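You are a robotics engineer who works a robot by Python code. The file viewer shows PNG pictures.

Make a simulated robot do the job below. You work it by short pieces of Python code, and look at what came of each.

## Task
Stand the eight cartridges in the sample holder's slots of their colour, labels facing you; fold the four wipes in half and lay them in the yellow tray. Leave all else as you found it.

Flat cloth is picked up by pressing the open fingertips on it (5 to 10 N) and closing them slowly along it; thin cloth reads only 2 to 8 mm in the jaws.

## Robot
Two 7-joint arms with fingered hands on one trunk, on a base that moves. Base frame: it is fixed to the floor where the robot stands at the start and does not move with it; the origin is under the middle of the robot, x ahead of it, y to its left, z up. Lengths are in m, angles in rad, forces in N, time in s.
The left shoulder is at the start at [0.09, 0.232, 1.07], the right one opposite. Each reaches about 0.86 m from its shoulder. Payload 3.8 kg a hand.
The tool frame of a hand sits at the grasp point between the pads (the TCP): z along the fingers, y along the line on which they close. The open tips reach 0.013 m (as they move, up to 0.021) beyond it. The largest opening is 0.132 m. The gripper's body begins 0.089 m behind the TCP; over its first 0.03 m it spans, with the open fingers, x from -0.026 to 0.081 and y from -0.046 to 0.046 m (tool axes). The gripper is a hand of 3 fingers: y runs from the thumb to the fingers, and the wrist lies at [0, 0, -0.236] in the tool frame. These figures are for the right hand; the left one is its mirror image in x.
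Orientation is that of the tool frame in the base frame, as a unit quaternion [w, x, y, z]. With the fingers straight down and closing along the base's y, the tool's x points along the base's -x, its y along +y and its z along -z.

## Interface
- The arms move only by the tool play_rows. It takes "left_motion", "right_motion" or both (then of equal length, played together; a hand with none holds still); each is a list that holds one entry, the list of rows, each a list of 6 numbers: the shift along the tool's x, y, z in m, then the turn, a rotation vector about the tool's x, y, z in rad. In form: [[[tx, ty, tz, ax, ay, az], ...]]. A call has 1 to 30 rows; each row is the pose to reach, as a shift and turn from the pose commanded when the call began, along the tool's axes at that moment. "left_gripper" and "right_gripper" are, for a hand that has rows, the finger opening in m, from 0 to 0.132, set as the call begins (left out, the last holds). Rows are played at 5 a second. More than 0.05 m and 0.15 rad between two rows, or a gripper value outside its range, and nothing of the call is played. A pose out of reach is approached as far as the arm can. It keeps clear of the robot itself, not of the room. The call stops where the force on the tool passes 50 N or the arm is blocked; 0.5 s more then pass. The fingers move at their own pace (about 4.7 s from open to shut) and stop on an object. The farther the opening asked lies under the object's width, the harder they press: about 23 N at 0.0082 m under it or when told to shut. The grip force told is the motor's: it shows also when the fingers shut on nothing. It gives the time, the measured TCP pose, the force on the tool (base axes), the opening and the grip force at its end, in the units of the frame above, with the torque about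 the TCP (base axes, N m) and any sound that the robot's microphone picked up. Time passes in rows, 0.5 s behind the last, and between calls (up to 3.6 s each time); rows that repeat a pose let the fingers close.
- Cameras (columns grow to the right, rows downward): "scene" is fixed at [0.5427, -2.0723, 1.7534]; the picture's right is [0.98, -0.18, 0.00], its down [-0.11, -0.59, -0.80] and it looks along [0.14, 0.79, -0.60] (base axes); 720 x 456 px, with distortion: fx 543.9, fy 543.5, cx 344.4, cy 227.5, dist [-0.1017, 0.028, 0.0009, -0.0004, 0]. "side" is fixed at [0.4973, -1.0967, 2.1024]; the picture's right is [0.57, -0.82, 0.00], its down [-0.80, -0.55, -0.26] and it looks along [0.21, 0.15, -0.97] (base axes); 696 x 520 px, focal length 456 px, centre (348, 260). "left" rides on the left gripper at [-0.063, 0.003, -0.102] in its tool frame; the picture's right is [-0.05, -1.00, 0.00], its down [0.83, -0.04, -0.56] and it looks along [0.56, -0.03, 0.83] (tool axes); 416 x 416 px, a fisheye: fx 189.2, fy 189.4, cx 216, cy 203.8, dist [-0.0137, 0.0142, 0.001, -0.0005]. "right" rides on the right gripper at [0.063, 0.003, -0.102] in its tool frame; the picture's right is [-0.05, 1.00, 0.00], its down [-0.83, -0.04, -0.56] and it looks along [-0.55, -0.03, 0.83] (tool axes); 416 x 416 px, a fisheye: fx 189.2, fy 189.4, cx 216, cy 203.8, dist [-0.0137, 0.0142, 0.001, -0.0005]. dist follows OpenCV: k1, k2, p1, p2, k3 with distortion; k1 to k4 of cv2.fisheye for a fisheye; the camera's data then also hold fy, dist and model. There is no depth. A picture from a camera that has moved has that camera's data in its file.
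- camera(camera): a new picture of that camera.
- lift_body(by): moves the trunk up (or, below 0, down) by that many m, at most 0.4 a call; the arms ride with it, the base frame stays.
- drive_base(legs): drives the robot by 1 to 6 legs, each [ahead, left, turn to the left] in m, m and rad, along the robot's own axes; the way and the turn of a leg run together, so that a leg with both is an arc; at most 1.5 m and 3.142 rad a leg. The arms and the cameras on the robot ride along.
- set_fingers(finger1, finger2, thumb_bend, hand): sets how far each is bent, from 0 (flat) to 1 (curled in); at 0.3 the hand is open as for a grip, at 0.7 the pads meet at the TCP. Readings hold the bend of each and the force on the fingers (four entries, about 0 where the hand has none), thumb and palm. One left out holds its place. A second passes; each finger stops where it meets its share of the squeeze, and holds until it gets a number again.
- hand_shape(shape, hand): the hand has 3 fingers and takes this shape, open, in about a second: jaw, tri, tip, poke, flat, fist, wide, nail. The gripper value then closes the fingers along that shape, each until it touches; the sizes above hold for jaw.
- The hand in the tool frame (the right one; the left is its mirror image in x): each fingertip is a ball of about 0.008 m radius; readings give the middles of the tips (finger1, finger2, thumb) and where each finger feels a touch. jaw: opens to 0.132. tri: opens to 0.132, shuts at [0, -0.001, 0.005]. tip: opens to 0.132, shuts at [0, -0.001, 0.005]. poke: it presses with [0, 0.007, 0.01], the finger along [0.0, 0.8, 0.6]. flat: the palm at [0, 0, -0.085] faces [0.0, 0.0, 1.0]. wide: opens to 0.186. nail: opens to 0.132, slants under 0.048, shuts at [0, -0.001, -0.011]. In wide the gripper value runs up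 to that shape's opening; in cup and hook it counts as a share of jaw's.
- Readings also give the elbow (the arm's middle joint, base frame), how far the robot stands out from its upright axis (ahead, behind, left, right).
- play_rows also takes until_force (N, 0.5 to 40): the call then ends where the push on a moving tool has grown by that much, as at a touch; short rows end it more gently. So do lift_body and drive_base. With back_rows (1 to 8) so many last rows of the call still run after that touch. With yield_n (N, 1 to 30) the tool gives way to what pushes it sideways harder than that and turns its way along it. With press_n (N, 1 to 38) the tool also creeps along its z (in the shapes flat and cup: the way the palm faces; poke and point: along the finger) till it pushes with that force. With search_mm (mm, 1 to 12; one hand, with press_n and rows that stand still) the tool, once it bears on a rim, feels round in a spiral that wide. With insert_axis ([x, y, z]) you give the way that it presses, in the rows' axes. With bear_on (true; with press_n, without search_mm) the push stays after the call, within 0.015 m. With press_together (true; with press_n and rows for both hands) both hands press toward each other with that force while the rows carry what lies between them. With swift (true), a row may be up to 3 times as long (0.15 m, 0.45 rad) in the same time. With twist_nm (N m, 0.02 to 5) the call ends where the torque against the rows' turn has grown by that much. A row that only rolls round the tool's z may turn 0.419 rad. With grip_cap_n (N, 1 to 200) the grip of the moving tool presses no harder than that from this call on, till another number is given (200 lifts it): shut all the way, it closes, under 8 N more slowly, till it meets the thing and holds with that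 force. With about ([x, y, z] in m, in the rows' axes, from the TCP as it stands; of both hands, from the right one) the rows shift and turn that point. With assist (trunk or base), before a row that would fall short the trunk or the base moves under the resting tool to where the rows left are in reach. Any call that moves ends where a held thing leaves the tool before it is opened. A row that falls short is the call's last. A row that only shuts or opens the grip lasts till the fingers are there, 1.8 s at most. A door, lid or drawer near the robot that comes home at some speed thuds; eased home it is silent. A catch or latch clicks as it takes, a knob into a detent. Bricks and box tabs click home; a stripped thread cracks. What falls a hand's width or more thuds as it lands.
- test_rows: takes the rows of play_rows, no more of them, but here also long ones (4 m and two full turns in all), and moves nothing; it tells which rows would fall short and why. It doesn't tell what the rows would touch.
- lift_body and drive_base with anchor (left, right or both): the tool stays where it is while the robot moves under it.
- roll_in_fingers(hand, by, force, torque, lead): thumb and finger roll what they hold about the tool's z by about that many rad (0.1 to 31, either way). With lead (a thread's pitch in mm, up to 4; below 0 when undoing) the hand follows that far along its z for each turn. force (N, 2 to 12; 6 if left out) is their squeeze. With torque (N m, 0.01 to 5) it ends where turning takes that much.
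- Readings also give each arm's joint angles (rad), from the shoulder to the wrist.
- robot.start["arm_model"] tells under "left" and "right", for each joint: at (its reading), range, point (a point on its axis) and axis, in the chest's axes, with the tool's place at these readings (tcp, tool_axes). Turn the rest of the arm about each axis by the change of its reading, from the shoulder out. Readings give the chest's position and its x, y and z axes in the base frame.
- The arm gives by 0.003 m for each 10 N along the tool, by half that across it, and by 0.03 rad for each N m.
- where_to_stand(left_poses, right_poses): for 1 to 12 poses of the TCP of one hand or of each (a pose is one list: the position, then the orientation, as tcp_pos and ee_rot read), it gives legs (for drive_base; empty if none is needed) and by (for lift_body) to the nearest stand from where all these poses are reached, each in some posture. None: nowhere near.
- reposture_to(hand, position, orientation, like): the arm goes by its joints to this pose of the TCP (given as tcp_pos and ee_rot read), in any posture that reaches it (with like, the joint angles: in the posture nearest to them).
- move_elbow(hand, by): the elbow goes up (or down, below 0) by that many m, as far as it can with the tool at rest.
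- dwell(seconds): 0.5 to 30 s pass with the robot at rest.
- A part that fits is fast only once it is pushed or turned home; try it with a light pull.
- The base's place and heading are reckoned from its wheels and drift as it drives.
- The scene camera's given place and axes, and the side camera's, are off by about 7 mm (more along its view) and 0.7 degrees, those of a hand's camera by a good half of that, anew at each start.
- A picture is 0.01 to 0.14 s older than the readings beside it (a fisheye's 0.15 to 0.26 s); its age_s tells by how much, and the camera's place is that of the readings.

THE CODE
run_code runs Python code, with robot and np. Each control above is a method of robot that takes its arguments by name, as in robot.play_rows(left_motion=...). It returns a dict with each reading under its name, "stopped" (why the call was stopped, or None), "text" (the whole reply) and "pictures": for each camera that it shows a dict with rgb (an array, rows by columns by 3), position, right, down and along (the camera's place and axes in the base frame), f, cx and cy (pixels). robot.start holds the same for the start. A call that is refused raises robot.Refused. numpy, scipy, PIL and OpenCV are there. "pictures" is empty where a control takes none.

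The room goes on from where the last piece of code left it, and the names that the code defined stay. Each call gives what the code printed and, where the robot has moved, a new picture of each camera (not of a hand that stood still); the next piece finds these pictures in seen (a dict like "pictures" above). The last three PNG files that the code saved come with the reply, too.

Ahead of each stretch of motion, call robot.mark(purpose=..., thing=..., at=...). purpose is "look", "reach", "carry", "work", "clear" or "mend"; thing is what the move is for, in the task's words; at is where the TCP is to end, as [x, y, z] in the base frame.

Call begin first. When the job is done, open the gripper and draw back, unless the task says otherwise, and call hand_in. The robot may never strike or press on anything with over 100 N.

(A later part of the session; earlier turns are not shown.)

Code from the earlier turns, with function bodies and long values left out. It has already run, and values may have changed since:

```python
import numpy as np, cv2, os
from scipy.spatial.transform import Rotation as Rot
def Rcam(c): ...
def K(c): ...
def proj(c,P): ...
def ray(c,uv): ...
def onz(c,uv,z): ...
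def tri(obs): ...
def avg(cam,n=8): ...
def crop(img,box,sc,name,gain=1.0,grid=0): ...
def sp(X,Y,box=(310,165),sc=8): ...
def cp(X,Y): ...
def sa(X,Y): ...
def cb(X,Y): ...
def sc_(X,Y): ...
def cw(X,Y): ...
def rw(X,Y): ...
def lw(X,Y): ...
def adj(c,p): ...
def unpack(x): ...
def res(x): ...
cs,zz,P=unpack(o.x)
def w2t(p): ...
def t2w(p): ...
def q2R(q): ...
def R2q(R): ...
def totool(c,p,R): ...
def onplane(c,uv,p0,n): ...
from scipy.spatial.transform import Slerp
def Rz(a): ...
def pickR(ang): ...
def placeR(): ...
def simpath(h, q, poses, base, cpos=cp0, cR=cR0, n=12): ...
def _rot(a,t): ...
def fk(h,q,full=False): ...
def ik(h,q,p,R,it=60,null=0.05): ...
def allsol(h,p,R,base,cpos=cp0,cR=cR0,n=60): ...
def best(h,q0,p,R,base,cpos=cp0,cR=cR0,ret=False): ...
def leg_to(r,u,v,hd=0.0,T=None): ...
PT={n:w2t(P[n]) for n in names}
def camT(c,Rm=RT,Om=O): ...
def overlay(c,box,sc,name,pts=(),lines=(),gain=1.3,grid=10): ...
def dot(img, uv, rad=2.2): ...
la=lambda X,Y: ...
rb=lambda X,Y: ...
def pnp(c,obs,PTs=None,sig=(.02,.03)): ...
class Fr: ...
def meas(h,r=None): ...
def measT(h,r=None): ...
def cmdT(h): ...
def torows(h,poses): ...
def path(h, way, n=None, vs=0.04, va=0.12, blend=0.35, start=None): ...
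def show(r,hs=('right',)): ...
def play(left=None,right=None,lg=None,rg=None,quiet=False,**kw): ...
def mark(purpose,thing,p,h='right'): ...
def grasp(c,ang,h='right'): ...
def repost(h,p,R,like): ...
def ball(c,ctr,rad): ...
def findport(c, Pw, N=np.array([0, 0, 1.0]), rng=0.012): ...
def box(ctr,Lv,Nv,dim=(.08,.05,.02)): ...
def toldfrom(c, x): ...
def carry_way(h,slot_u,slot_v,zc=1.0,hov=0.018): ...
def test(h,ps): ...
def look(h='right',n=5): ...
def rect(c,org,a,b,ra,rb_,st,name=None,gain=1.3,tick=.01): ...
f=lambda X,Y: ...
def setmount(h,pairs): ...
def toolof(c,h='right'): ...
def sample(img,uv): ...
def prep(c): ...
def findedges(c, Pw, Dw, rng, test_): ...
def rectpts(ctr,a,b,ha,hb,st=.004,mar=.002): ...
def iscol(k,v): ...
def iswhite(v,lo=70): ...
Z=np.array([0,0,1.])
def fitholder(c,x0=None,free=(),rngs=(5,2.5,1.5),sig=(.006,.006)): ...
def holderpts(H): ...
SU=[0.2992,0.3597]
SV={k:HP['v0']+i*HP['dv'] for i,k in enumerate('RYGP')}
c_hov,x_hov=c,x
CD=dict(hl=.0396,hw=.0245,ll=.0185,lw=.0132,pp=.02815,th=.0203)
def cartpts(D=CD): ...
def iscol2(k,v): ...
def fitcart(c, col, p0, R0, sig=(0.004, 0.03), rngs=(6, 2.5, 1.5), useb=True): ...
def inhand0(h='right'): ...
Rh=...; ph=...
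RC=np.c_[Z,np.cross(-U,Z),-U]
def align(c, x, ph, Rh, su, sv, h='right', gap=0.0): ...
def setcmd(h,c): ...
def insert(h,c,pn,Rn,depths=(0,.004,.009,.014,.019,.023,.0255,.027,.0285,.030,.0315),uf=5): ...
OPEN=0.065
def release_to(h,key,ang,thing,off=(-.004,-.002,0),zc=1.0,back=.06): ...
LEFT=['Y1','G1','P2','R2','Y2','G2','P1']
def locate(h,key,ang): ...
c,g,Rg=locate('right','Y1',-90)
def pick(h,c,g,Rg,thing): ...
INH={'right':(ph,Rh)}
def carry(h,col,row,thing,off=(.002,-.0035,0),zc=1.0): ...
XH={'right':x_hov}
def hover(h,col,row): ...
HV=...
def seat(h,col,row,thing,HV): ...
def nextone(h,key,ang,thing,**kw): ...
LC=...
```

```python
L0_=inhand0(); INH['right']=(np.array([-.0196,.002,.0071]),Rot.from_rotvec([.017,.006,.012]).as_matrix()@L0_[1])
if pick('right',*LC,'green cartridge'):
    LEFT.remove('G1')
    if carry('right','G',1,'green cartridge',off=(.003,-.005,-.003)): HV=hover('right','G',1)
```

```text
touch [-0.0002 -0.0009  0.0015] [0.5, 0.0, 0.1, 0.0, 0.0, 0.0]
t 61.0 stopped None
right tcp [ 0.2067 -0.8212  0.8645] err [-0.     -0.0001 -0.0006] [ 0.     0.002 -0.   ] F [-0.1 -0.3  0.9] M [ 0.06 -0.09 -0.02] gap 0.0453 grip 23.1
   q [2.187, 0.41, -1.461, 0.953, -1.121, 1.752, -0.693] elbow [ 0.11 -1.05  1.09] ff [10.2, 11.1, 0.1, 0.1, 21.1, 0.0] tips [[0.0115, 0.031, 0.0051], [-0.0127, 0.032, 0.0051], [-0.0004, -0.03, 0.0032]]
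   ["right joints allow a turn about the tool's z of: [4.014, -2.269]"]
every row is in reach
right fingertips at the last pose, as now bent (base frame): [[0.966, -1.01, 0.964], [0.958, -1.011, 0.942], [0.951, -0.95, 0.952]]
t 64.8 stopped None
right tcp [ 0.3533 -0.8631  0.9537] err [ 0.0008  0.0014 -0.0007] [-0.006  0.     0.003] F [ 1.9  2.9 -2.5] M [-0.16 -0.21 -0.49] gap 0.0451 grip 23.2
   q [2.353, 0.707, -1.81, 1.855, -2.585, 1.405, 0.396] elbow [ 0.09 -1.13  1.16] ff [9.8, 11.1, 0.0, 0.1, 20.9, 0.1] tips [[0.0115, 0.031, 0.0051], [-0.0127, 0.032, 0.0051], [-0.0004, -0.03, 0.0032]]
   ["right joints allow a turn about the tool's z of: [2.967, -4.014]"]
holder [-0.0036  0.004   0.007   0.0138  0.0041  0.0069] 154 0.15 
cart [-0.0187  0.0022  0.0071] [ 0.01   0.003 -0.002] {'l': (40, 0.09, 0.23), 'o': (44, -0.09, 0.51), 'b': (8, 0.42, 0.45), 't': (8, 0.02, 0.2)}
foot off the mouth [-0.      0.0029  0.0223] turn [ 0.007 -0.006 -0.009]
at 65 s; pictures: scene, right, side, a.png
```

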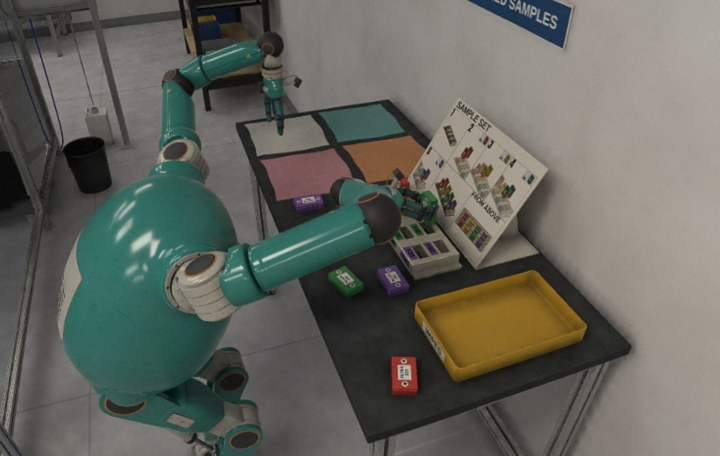

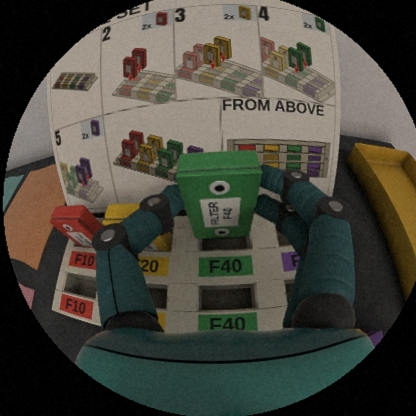

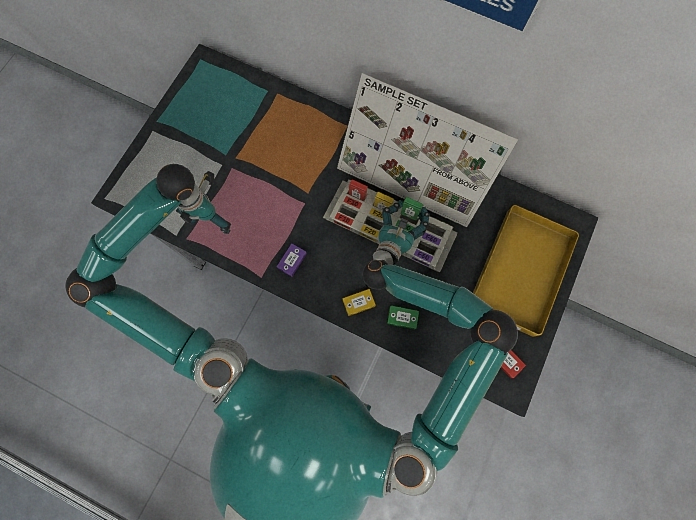

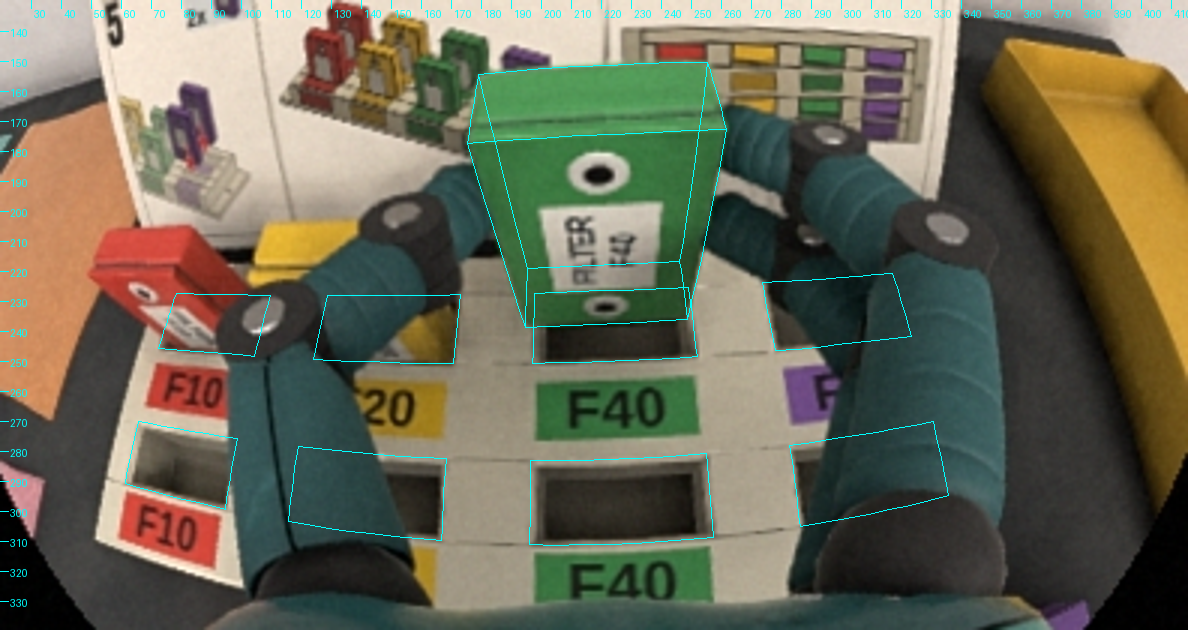

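```python
if seat('right','G',1,'green cartridge',HV): LC=nextone('right','P2',-88.8,'purple cartridge',off=(0,-.002,0))
```

```text
t 68.0 stopped stopped in row 14 (right hand): the force on the tool changed by as much as was asked; the commanded pose now lies on the row's line, as far along as the tool got
right tcp [ 0.352  -0.8662  0.9092] err [0. 0. 0.] [0. 0. 0.] F [ 1.8  2.8 -1.5] M [-0.15 -0.28 -0.5 ] gap 0.0451 grip 22.7
   q [2.265, 0.672, -1.84, 1.843, -2.676, 1.428, 0.464] elbow [ 0.1  -1.13  1.13] ff [10.0, 11.4, 0.0, 0.0, 21.3, 0.0] tips [[0.0115, 0.031, 0.0051], [-0.0127, 0.032, 0.0051], [-0.0004, -0.03, 0.0032]]
   ["right joints allow a turn about the tool's z of: [2.793, -4.014]", "stopped in row 14 (right hand): the force on the tool changed by as much as was asked; the commanded pose now lies on the row's line, as far along as the tool got"]
depth 0.0227
seated? [-0.0001 -0.0002 -0.027 ] slip [ 0.0002 -0.0001 -0.0008] 119 0.14
every row is in reach
right fingertips at the last pose, as now bent (base frame): [[0.804, -1.195, 0.911], [0.8, -1.173, 0.919], [0.862, -1.174, 0.917]]
t 73.9 stopped None
right tcp [ 0.2031 -1.0421  0.9191] err [-0.0002 -0.0001 -0.0017] [ 0.008 -0.    -0.002] F [-0.6  0.1 -1.7] M [ 0.08 -0.08 -0.03] gap 0.0645 grip 0.0
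   q [1.995, 1.405, -1.262, 1.826, -1.131, 1.347, 0.857] elbow [-0.   -1.34  1.12] ff [0.1, 0.0, 0.0, 0.0, 0.0, 0.1] tips [[0.0121, 0.0397, 0.0054], [-0.0124, 0.0402, 0.0058], [-0.0003, -0.0415, 0.0039]]
   ["right joints allow a turn about the tool's z of: [2.269, -3.84]"]
ports ['P20', 'P21'] [ 0.0023 -0.0011  0.006   0.0024 -0.0004  0.0025] res 0.15
ctr [ 0.2004 -0.998   0.861 ] edge fit [ 0.2006 -0.9982  0.8611] ang -88.9 -89.3 {'l': (40, -0.07, 0.18), 'o': (34, -0.02, 0.17), 't': (8, 0.61, 0.23)}
g [ 0.2018 -1.0174  0.8606] tool [ 0.2029 -1.0415  0.9192]
at 74 s; pictures: scene, right, side, b.png, a.png
```

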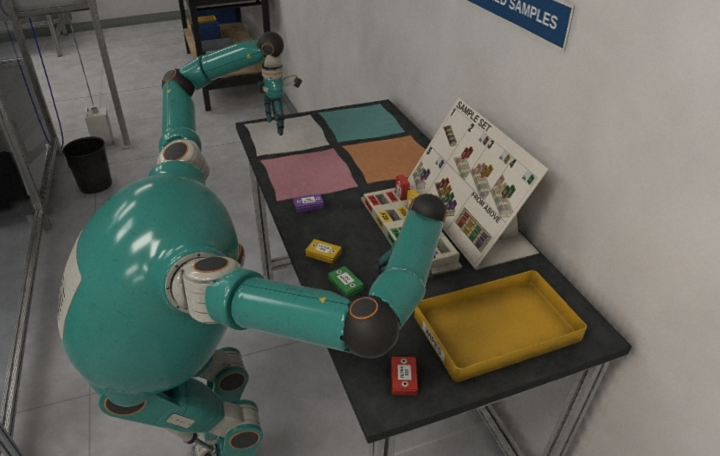

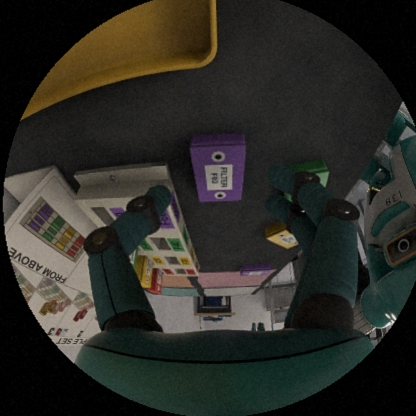

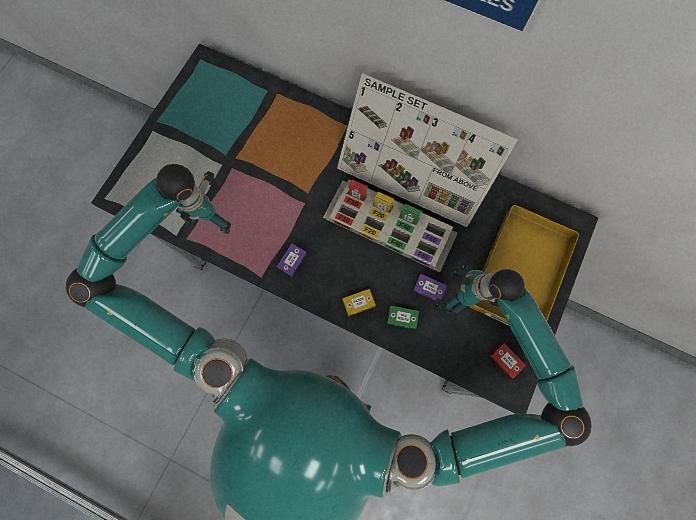

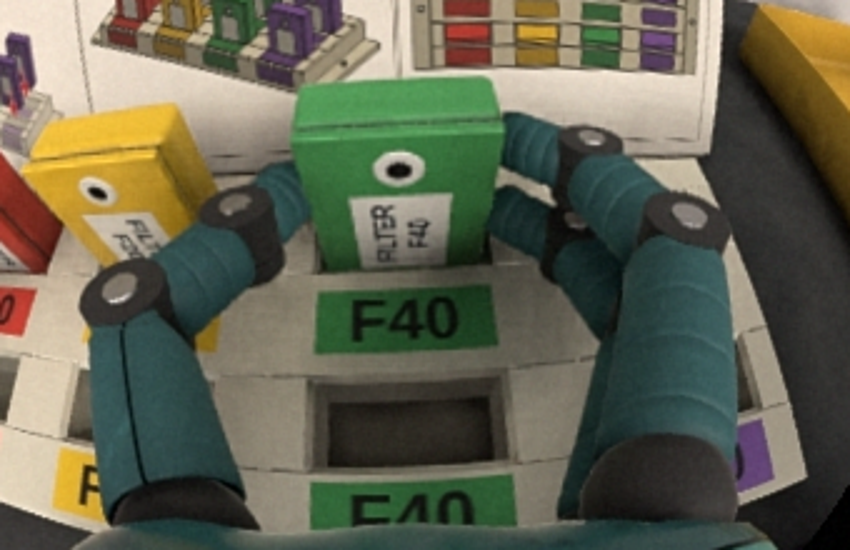

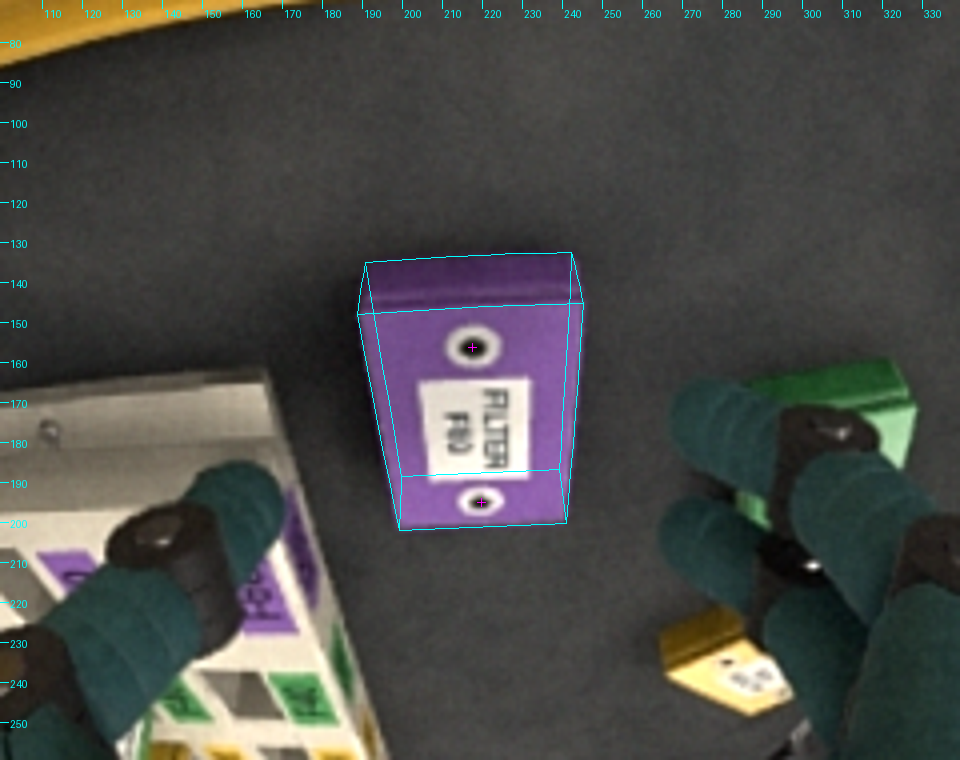

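```python
INH['right']=(np.array([-.0187,.0022,.0071]),Rot.from_rotvec([.012,.004,0]).as_matrix()@L0_[1])
def carry(h,col,row,thing,off=(.003,-.006,-.003),zc=1.0,go=True):
    ph,Rh=INH[h]; Rp=RC@Rh.T; foot=np.array([-CD['hl'],0,-CD['th']/2])
    end=np.array([SU[row],SV[col],zz['h']+.018])+off-Rp@(ph+Rh@foot)
    p,R=cmdT(h); sl=Slerp([0,1],Rot.from_matrix([R,Rp]))
    a=p+[0,0,.06]; e2=end+[-.008,0,.035]; mid=(a+e2)/2; mid[2]=zc
    ps=path(h,[(a,R),(mid,sl(.55).as_matrix()),(e2,Rp),(end,Rp)],vs=.04,va=.125)
    t=test(h,ps+[(end-[0,0,.025],Rp),(end-[0,0,.05],Rp)])
    if 'every row' not in t['text'] or not go: return False
    mark('carry',thing,end,h); r=play(**{h:ps}); return not r['stopped']
if pick('right',*LC,'purple cartridge'):
    LEFT.remove('P2')
    if carry('right','P',1,'purple cartridge'): HV=hover('right','P',1)
```

```text
touch [ 0.0007 -0.001   0.0038] [0.4, 0.1, 0.0, 0.0, 0.0, 0.0]
t 78.2 stopped None
right tcp [ 0.2022 -1.0184  0.8644] err [-0.0003  0.     -0.0005] [ 0. -0. -0.] F [-0.4  0.3 -1.3] M [ 0.03 -0.05 -0.02] gap 0.0451 grip 23.1
   q [1.918, 1.335, -1.299, 1.862, -1.232, 1.243, 0.913] elbow [ 0.01 -1.33  1.1 ] ff [10.5, 10.4, 0.1, 0.0, 20.9, 0.0] tips [[0.012, 0.0311, 0.0046], [-0.0116, 0.0298, 0.0049], [-0.0005, -0.0302, 0.0046]]
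   ["right joints allow a turn about the tool's z of: [2.094, -3.84]"]
every row is in reach
right fingertips at the last pose, as now bent (base frame): [[0.978, -1.093, 0.914], [0.97, -1.093, 0.891], [0.964, -1.033, 0.903]]
t 82.9 stopped None
right tcp [ 0.3512 -0.9478  0.9537] err [-0.001   0.0002  0.0001] [-0.005 -0.003  0.003] F [ 1.9  3.4 -3. ] M [-0.19 -0.29 -0.55] gap 0.0451 grip 23.1
   q [2.224, 0.983, -1.717, 2.042, -2.714, 1.389, 0.307] elbow [ 0.08 -1.22  1.14] ff [10.5, 10.5, 0.1, 0.0, 21.0, 0.1] tips [[0.012, 0.0311, 0.0046], [-0.0116, 0.0298, 0.0049], [-0.0005, -0.0302, 0.0046]]
   ["right joints allow a turn about the tool's z of: [2.967, -4.014]"]
holder [-0.0011  0.0037  0.0042  0.0106 -0.0018  0.0113] 199 0.13 
cart [-0.0184  0.0018  0.0071] [0.006 0.008 0.005] {'l': (40, 0.09, 0.22), 'o': (49, -0.12, 0.28), 'b': (8, 0.4, 0.43), 't': (8, 0.02, 0.15)}
foot off the mouth [0.002  0.0016 0.0204] turn [-0.009  0.011 -0.006]
at 83 s; pictures: scene, right, side, a.png
```

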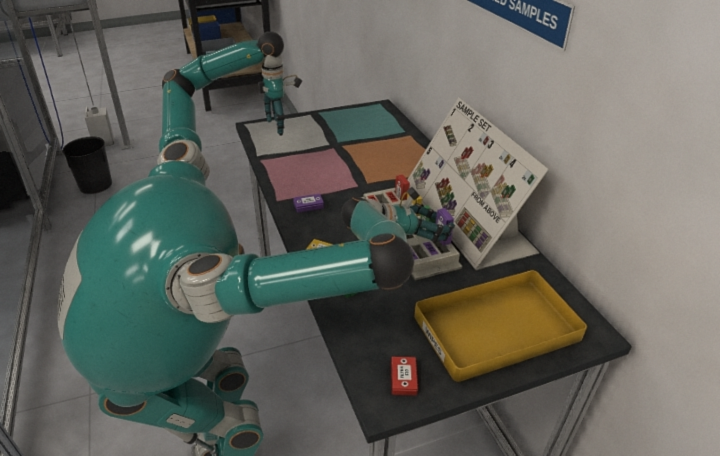

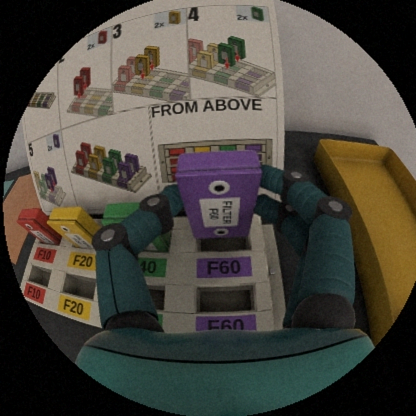

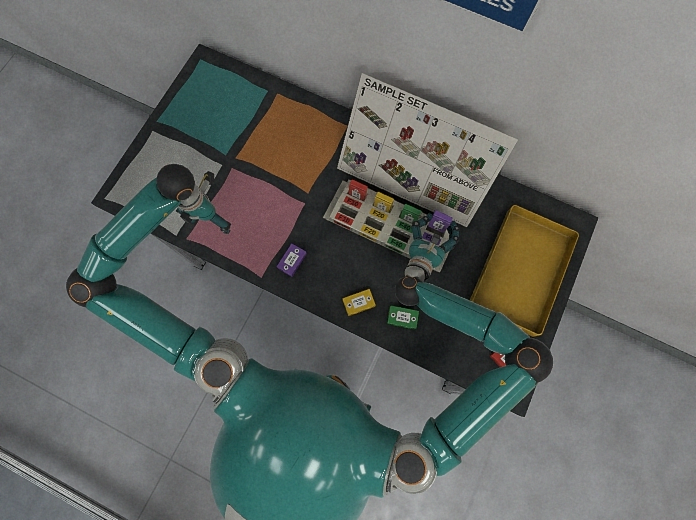

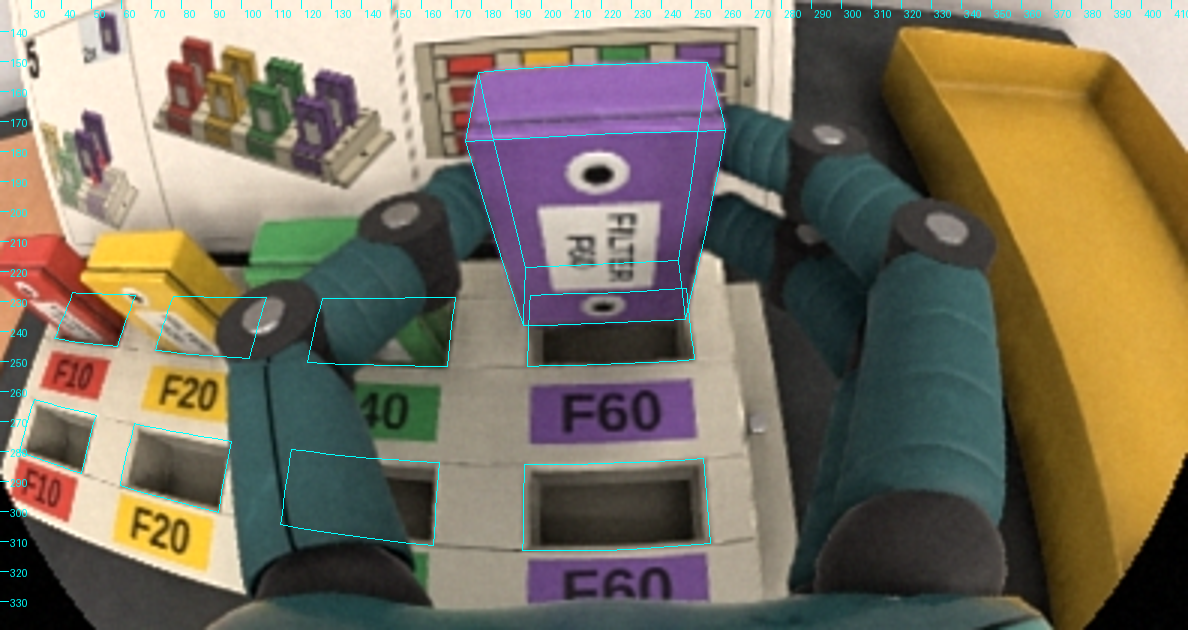

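```python
if seat('right','P',1,'purple cartridge',HV): LC=nextone('right','R2',68.2,'red cartridge',off=(-.004,0,0))
```

```text
t 86.4 stopped stopped in row 15 (right hand): the force on the tool changed by as much as was asked; the commanded pose now lies on the row's line, as far along as the tool got
right tcp [ 0.35   -0.9479  0.9087] err [0. 0. 0.] [0. 0. 0.] F [ 1.7  3.  -1.4] M [-0.21 -0.26 -0.5 ] gap 0.0451 grip 23.1
   q [2.136, 0.939, -1.74, 2.019, -2.796, 1.407, 0.354] elbow [ 0.09 -1.22  1.11] ff [10.8, 10.7, 0.0, 0.0, 21.2, 0.0] tips [[0.012, 0.0311, 0.0046], [-0.0116, 0.0298, 0.0049], [-0.0005, -0.0302, 0.0046]]
   ["right joints allow a turn about the tool's z of: [2.793, -4.014]", "stopped in row 15 (right hand): the force on the tool changed by as much as was asked; the commanded pose now lies on the row's line, as far along as the tool got"]
depth 0.0253
seated? [-0.0001  0.0005 -0.0275] slip [-0.     -0.     -0.0003] 135 0.17
every row is in reach
right fingertips at the last pose, as now bent (base frame): [[0.816, -1.373, 0.912], [0.81, -1.395, 0.92], [0.754, -1.371, 0.917]]
t 92.1 stopped None
right tcp [ 0.123  -1.2277  0.9199] err [-0.0004 -0.0007 -0.0009] [0.002 0.003 0.003] F [ 0.5 -0.1  1.6] M [ 0.1   0.05 -0.03] gap 0.0645 grip 0.1
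   q [2.445, 1.593, -1.824, 2.023, -1.361, 1.763, -1.904] elbow [-0.06 -1.36  1.17] ff [0.0, 0.0, 0.0, 0.1, 0.0, 0.0] tips [[0.0119, 0.0401, 0.0052], [-0.0123, 0.0398, 0.0054], [-0.0002, -0.0415, 0.004]]
   ["right joints allow a turn about the tool's z of: [4.887, -1.047]"]
ports ['R20', 'R21'] [ 0.0035  0.0044  0.0039 -0.0016  0.0003  0.0029] res 0.14
ctr [ 0.1083 -1.2694  0.8631] edge fit [ 0.1079 -1.2701  0.8621] ang 68.1 67.6 {'l': (40, -0.05, 0.14), 'o': (36, -0.01, 0.2), 't': (8, 0.37, 0.27)}
g [ 0.1146 -1.251   0.8627] tool [ 0.1231 -1.2272  0.92  ]
at 92 s; pictures: scene, right, side, b.png, a.png
```

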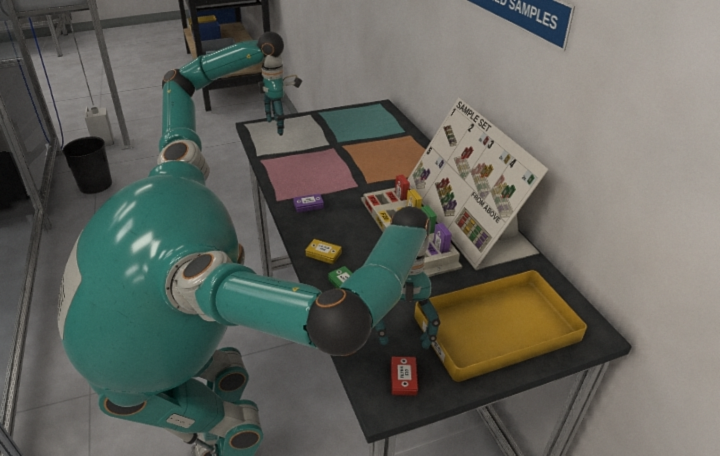

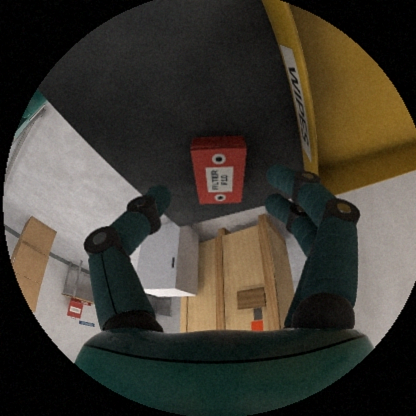

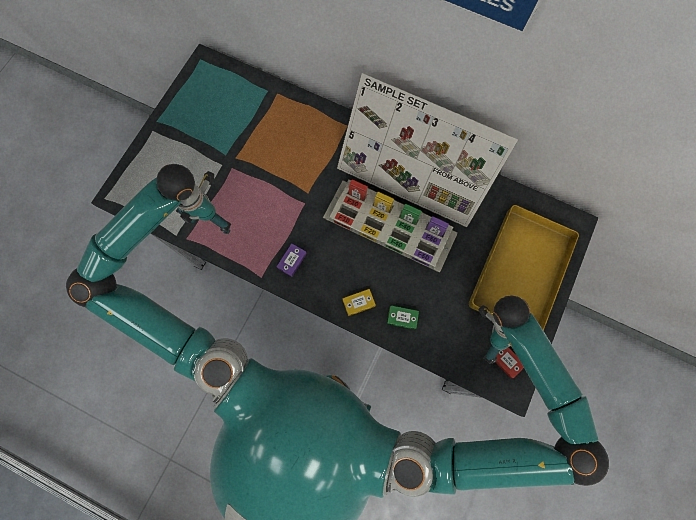

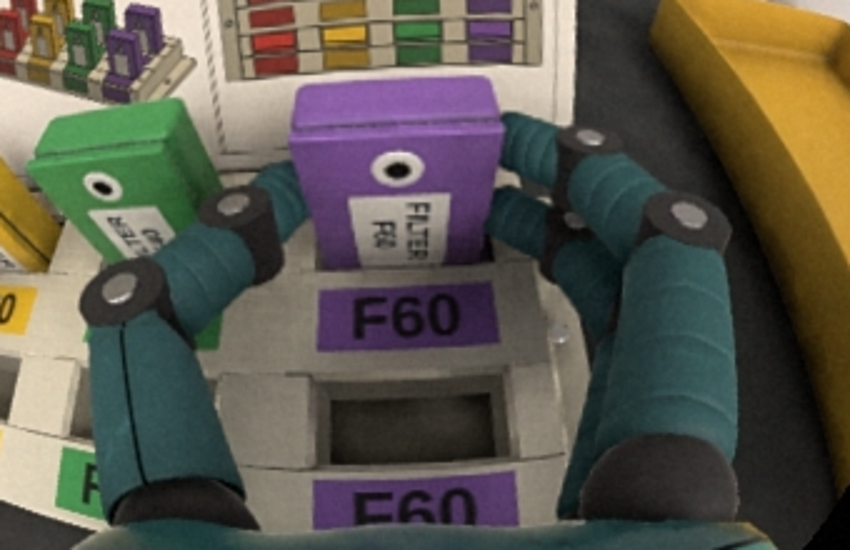

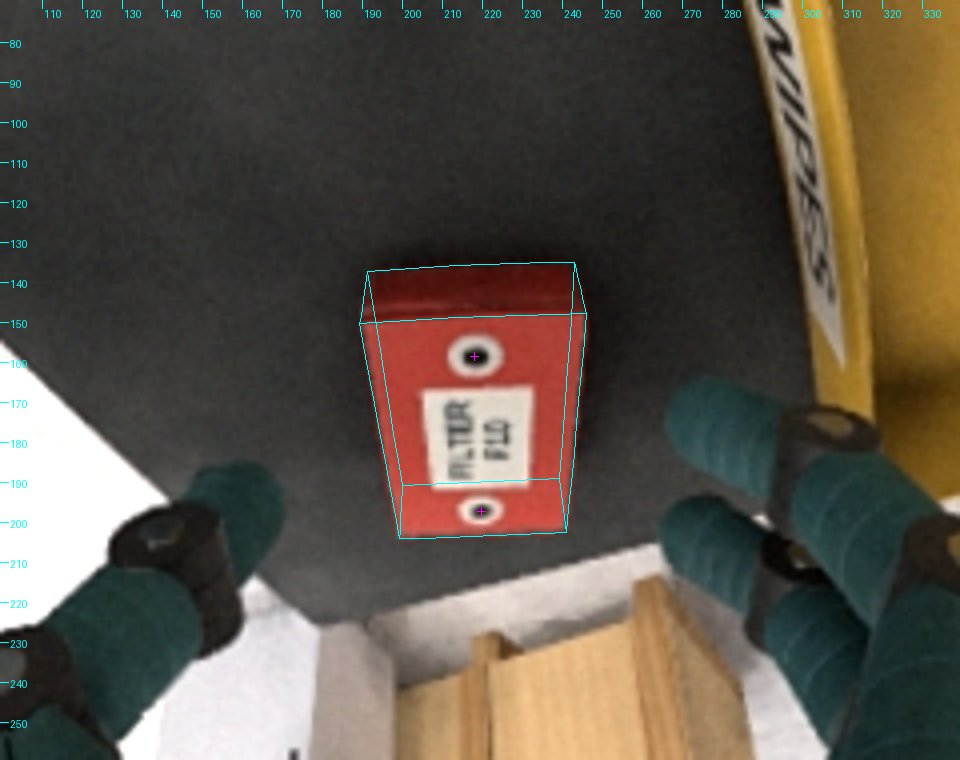

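```python
if pick('right',*LC,'red cartridge'):
    LEFT.remove('R2')
    if carry('right','R',0,'red cartridge',off=(.004,-.0065,-.003)): HV=hover('right','R',0)
```

```text
touch [ 0.001  -0.0009  0.0027] [0.5, 0.0, 0.0, 0.0, 0.0, 0.1]
t 96.5 stopped None
right tcp [ 0.1148 -1.2513  0.8654] err [-0.0008  0.0006 -0.0005] [-0. -0. -0.] F [ 0.3 -0.1  1.8] M [ 0.13  0.01 -0.03] gap 0.0458 grip 22.9
   q [2.323, 1.648, -1.859, 2.073, -1.475, 1.648, -1.908] elbow [-0.07 -1.37  1.16] ff [10.6, 11.0, 0.0, 0.1, 21.5, 0.0] tips [[0.0116, 0.0312, 0.005], [-0.0119, 0.0312, 0.0046], [0.0, -0.0298, 0.0026]]
   ["right joints allow a turn about the tool's z of: [4.887, -1.047]"]
every row is in reach
right fingertips at the last pose, as now bent (base frame): [[0.88, -0.858, 0.912], [0.872, -0.86, 0.89], [0.865, -0.799, 0.901]]
t 101.0 stopped None
right tcp [ 0.2919 -0.701   0.9523] err [-0.0008  0.0002 -0.0013] [-0.004  0.001 -0.001] F [ 2.  3. -3.] M [-0.17 -0.29 -0.51] gap 0.0458 grip 22.7
   q [2.433, 0.223, -1.742, 1.517, -2.403, 1.536, 0.436] elbow [ 0.07 -0.97  1.15] ff [10.6, 11.1, 0.0, 0.0, 21.5, 0.0] tips [[0.0116, 0.0312, 0.005], [-0.0119, 0.0312, 0.0046], [0.0, -0.0298, 0.0026]]
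   ["right joints allow a turn about the tool's z of: [2.967, -3.84]"]
holder [-0.006   0.0045  0.0035  0.0074 -0.0038  0.0081] 145 0.16 
cart [-0.0201  0.002   0.0069] [ 0.024 -0.009  0.014] {'l': (40, 0.12, 0.21), 'o': (46, -0.13, 0.25), 'b': (2, 0.29, 0.08), 't': (8, 0.07, 0.2)}
foot off the mouth [-0.0032  0.0016  0.0167] turn [-0.022 -0.009 -0.012]
at 101 s; pictures: scene, right, side, a.png
```

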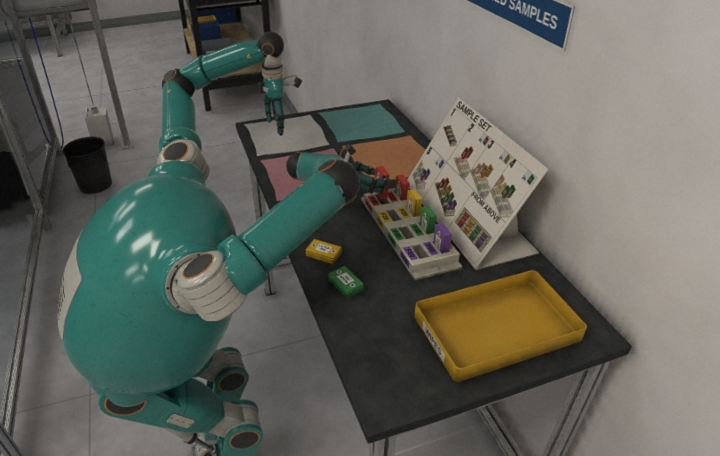

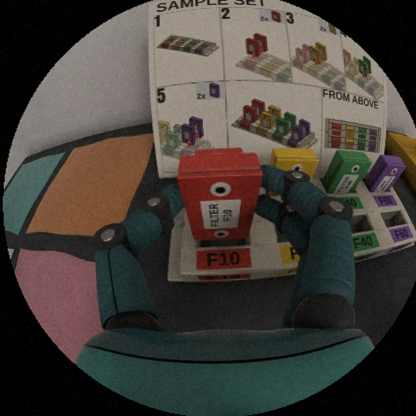

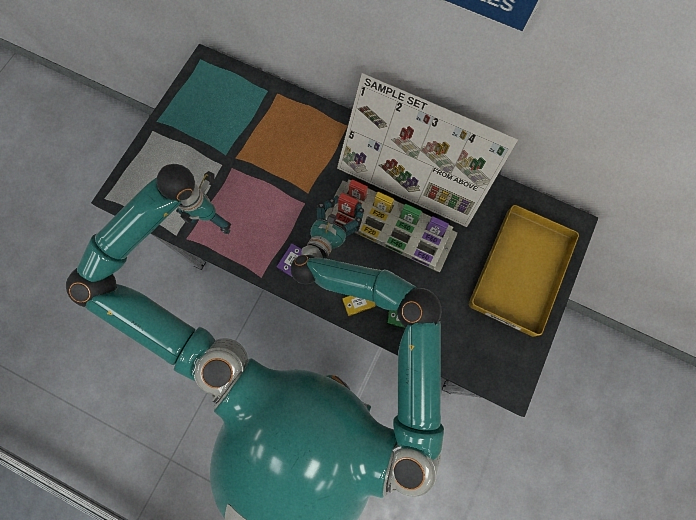

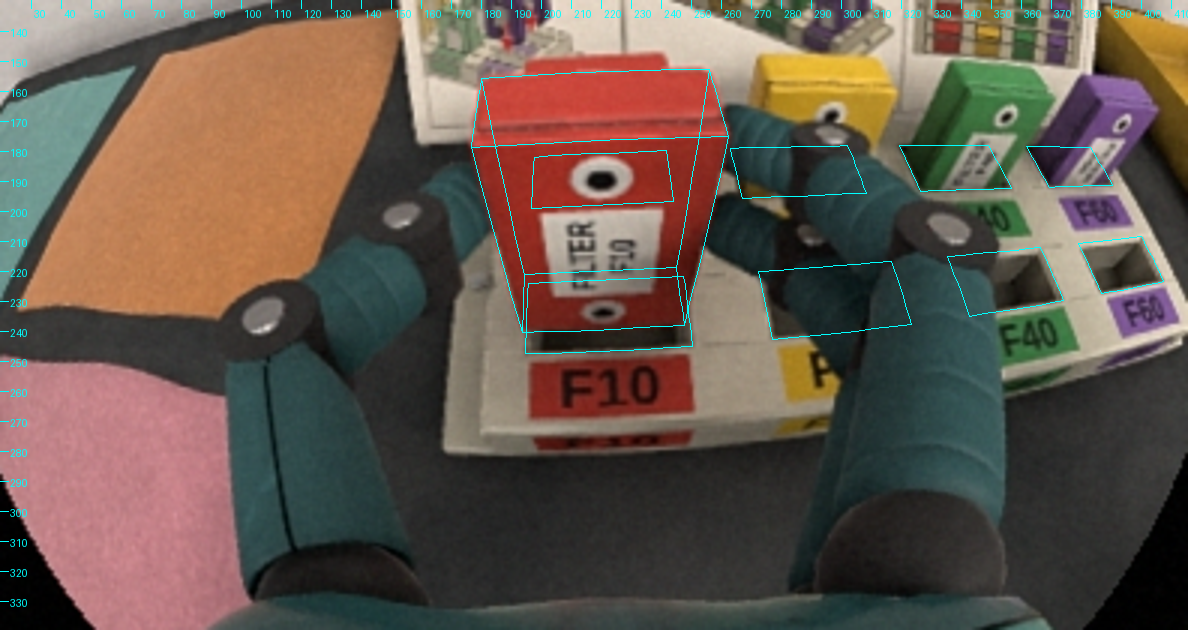

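```python
if seat('right','R',0,'red cartridge',HV): LC=nextone('right','Y2',-44.9,'yellow cartridge',off=(-.001,-.002,0))
```

```text
t 104.5 stopped stopped in row 15 (right hand): the force on the tool changed by as much as was asked; the commanded pose now lies on the row's line, as far along as the tool got
right tcp [ 0.2944 -0.7002  0.9113] err [0. 0. 0.] [0. 0. 0.] F [ 2.   3.1 -1. ] M [-0.21 -0.26 -0.54] gap 0.0458 grip 23.6
   q [2.37, 0.168, -1.796, 1.471, -2.454, 1.536, 0.473] elbow [ 0.08 -0.96  1.12] ff [10.5, 11.2, 0.0, 0.0, 21.6, 0.0] tips [[0.0116, 0.0312, 0.005], [-0.0119, 0.0312, 0.0046], [0.0, -0.0298, 0.0026]]
   ["right joints allow a turn about the tool's z of: [2.793, -3.84]", "stopped in row 15 (right hand): the force on the tool changed by as much as was asked; the commanded pose now lies on the row's line, as far along as the tool got"]
depth 0.0247
seated? [-0.0036  0.0004 -0.0281] slip [-0.0004  0.0001 -0.0015] 120 0.14
every row is in reach
right fingertips at the last pose, as now bent (base frame): [[0.7, -1.056, 0.911], [0.682, -1.042, 0.919], [0.727, -1.0, 0.917]]
t 110.0 stopped None
right tcp [ 0.1063 -0.8692  0.9191] err [-0.0008  0.0007 -0.0017] [ 0.001 -0.001 -0.002] F [-0.2 -0.1 -0.7] M [ 0.03 -0.   -0.01] gap 0.0645 grip 0.1
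   q [1.955, 0.874, -1.033, 1.847, -1.201, 1.58, 0.672] elbow [ 0.09 -1.21  1.07] ff [0.1, 0.0, 0.0, 0.0, 0.1, 0.0] tips [[0.0127, 0.0399, 0.0053], [-0.0124, 0.0391, 0.0052], [0.0005, -0.0427, 0.0042]]
   ["right joints allow a turn about the tool's z of: [2.443, -3.665]"]
ports ['Y20', 'Y21', 'G20'] [ 0.002  -0.0013  0.0027  0.0042  0.0018  0.0008] res 0.19
ctr [ 0.0772 -0.838   0.864 ] edge fit [ 0.0776 -0.8384  0.864 ] ang -45.0 -44.6 {'l': (40, -0.08, 0.14), 'o': (20, 0.27, 0.65), 't': (8, 0.28, 0.24)}
g [ 0.0916 -0.851   0.8636] tool [ 0.1061 -0.869   0.9193]
at 110 s; pictures: scene, right, side, b.png, a.png
```

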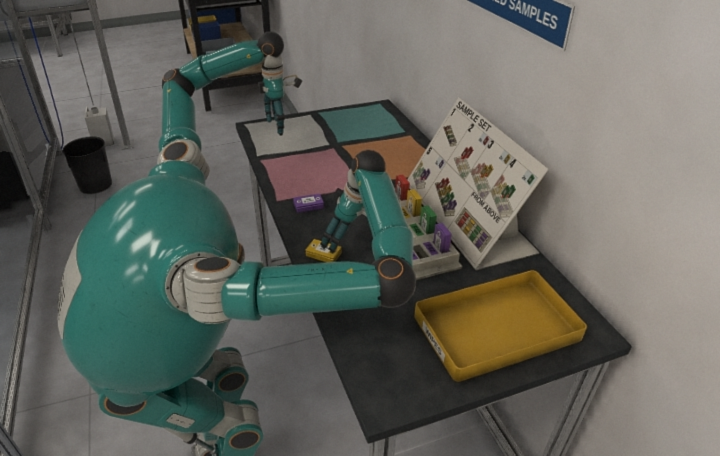

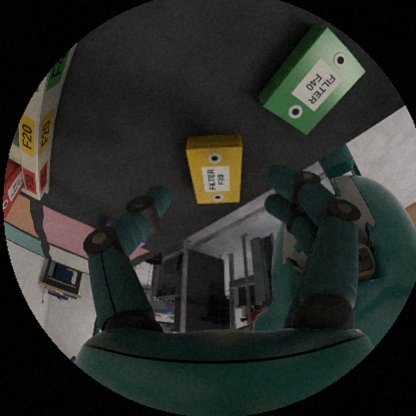

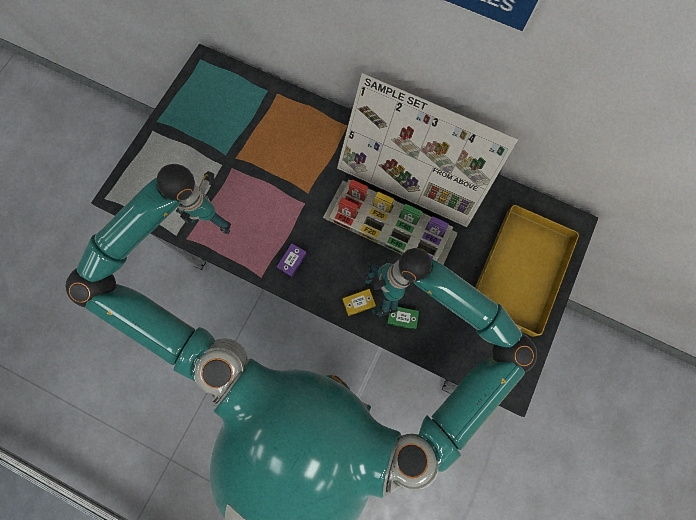

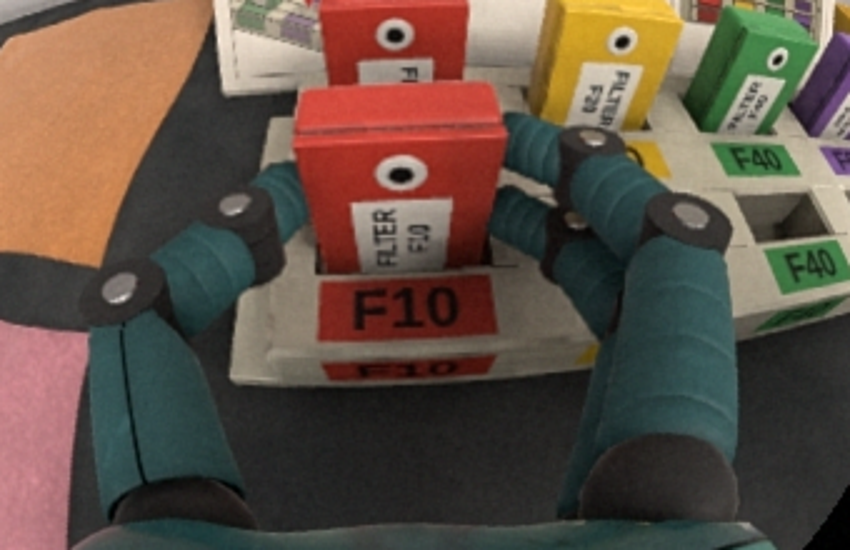

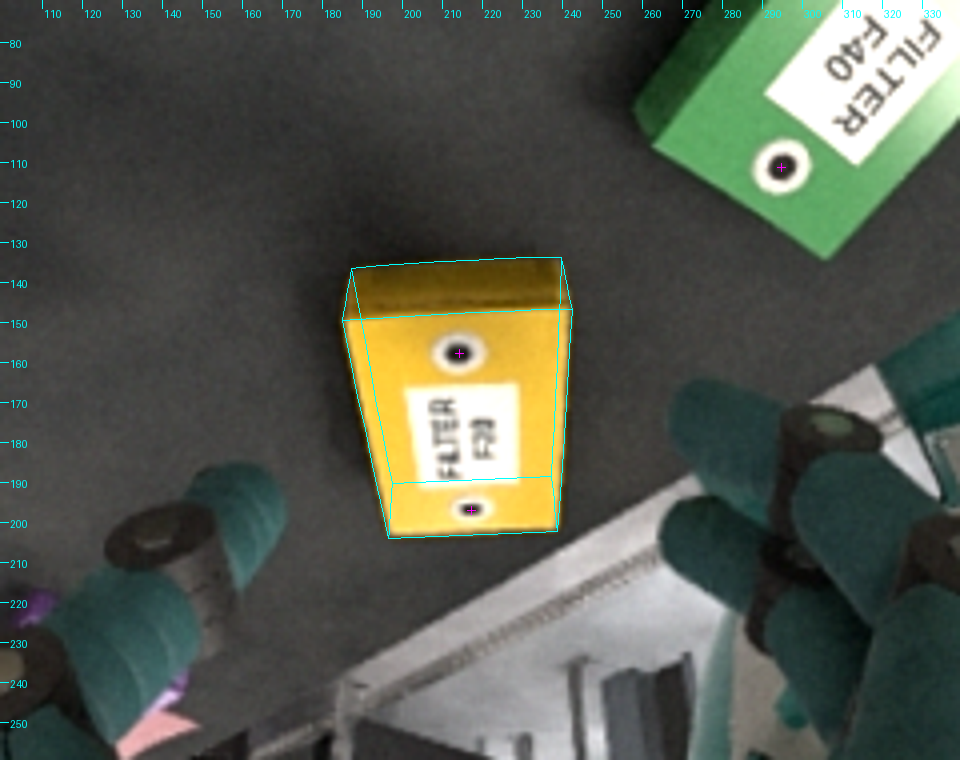

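```python
if pick('right',*LC,'yellow cartridge'):
    LEFT.remove('Y2')
    if carry('right','Y',0,'yellow cartridge',off=(.004,-.007,-.002)): HV=hover('right','Y',0)
```

```text
touch [ 0.0004 -0.0008  0.0013] [1.6, 0.0, 0.1, 0.0, 0.0, 0.0]
t 114.7 stopped None
right tcp [ 0.0916 -0.8521  0.8649] err [-0.0004 -0.0002 -0.0005] [-0.001  0.001  0.002] F [-0.7 -0.6 -0.4] M [ 0.09 -0.11 -0.05] gap 0.0451 grip 23.3
   q [1.878, 0.822, -1.094, 1.897, -1.309, 1.494, 0.712] elbow [ 0.1  -1.2   1.04] ff [10.4, 11.2, 0.0, 0.1, 21.3, 0.0] tips [[0.012, 0.0311, 0.0047], [-0.0117, 0.0302, 0.0042], [0.0007, -0.0293, 0.0024]]
   ["right joints allow a turn about the tool's z of: [3.316, -3.665]"]
every row is in reach
right fingertips at the last pose, as now bent (base frame): [[0.894, -0.94, 0.913], [0.886, -0.942, 0.891], [0.879, -0.881, 0.902]]
t 118.8 stopped None
right tcp [ 0.2929 -0.7834  0.9541] err [ 0.0003  0.0008 -0.0005] [-0.004  0.004 -0.001] F [ 1.8  3.3 -3.2] M [-0.18 -0.33 -0.52] gap 0.0449 grip 22.7
   q [2.353, 0.483, -1.696, 1.826, -2.517, 1.618, 0.436] elbow [ 0.1  -1.06  1.15] ff [10.1, 11.3, 0.0, 0.0, 21.4, 0.1] tips [[0.012, 0.0311, 0.0047], [-0.0117, 0.0302, 0.0042], [0.0007, -0.0293, 0.0024]]
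   ["right joints allow a turn about the tool's z of: [2.967, -3.84]"]
holder [-0.0045  0.0033  0.0025  0.0087 -0.0033  0.0108] 92 0.23 
cart [-0.0192  0.0021  0.0075] [ 0.017 -0.001  0.004] {'l': (40, 0.05, 0.23), 'o': (32, -0.16, 0.38), 'b': (3, 0.89, 0.27), 't': (8, 0.09, 0.27)}
foot off the mouth [0.0005 0.0002 0.018 ] turn [-0.011 -0.003 -0.014]
at 119 s; pictures: scene, right, side, a.png
```

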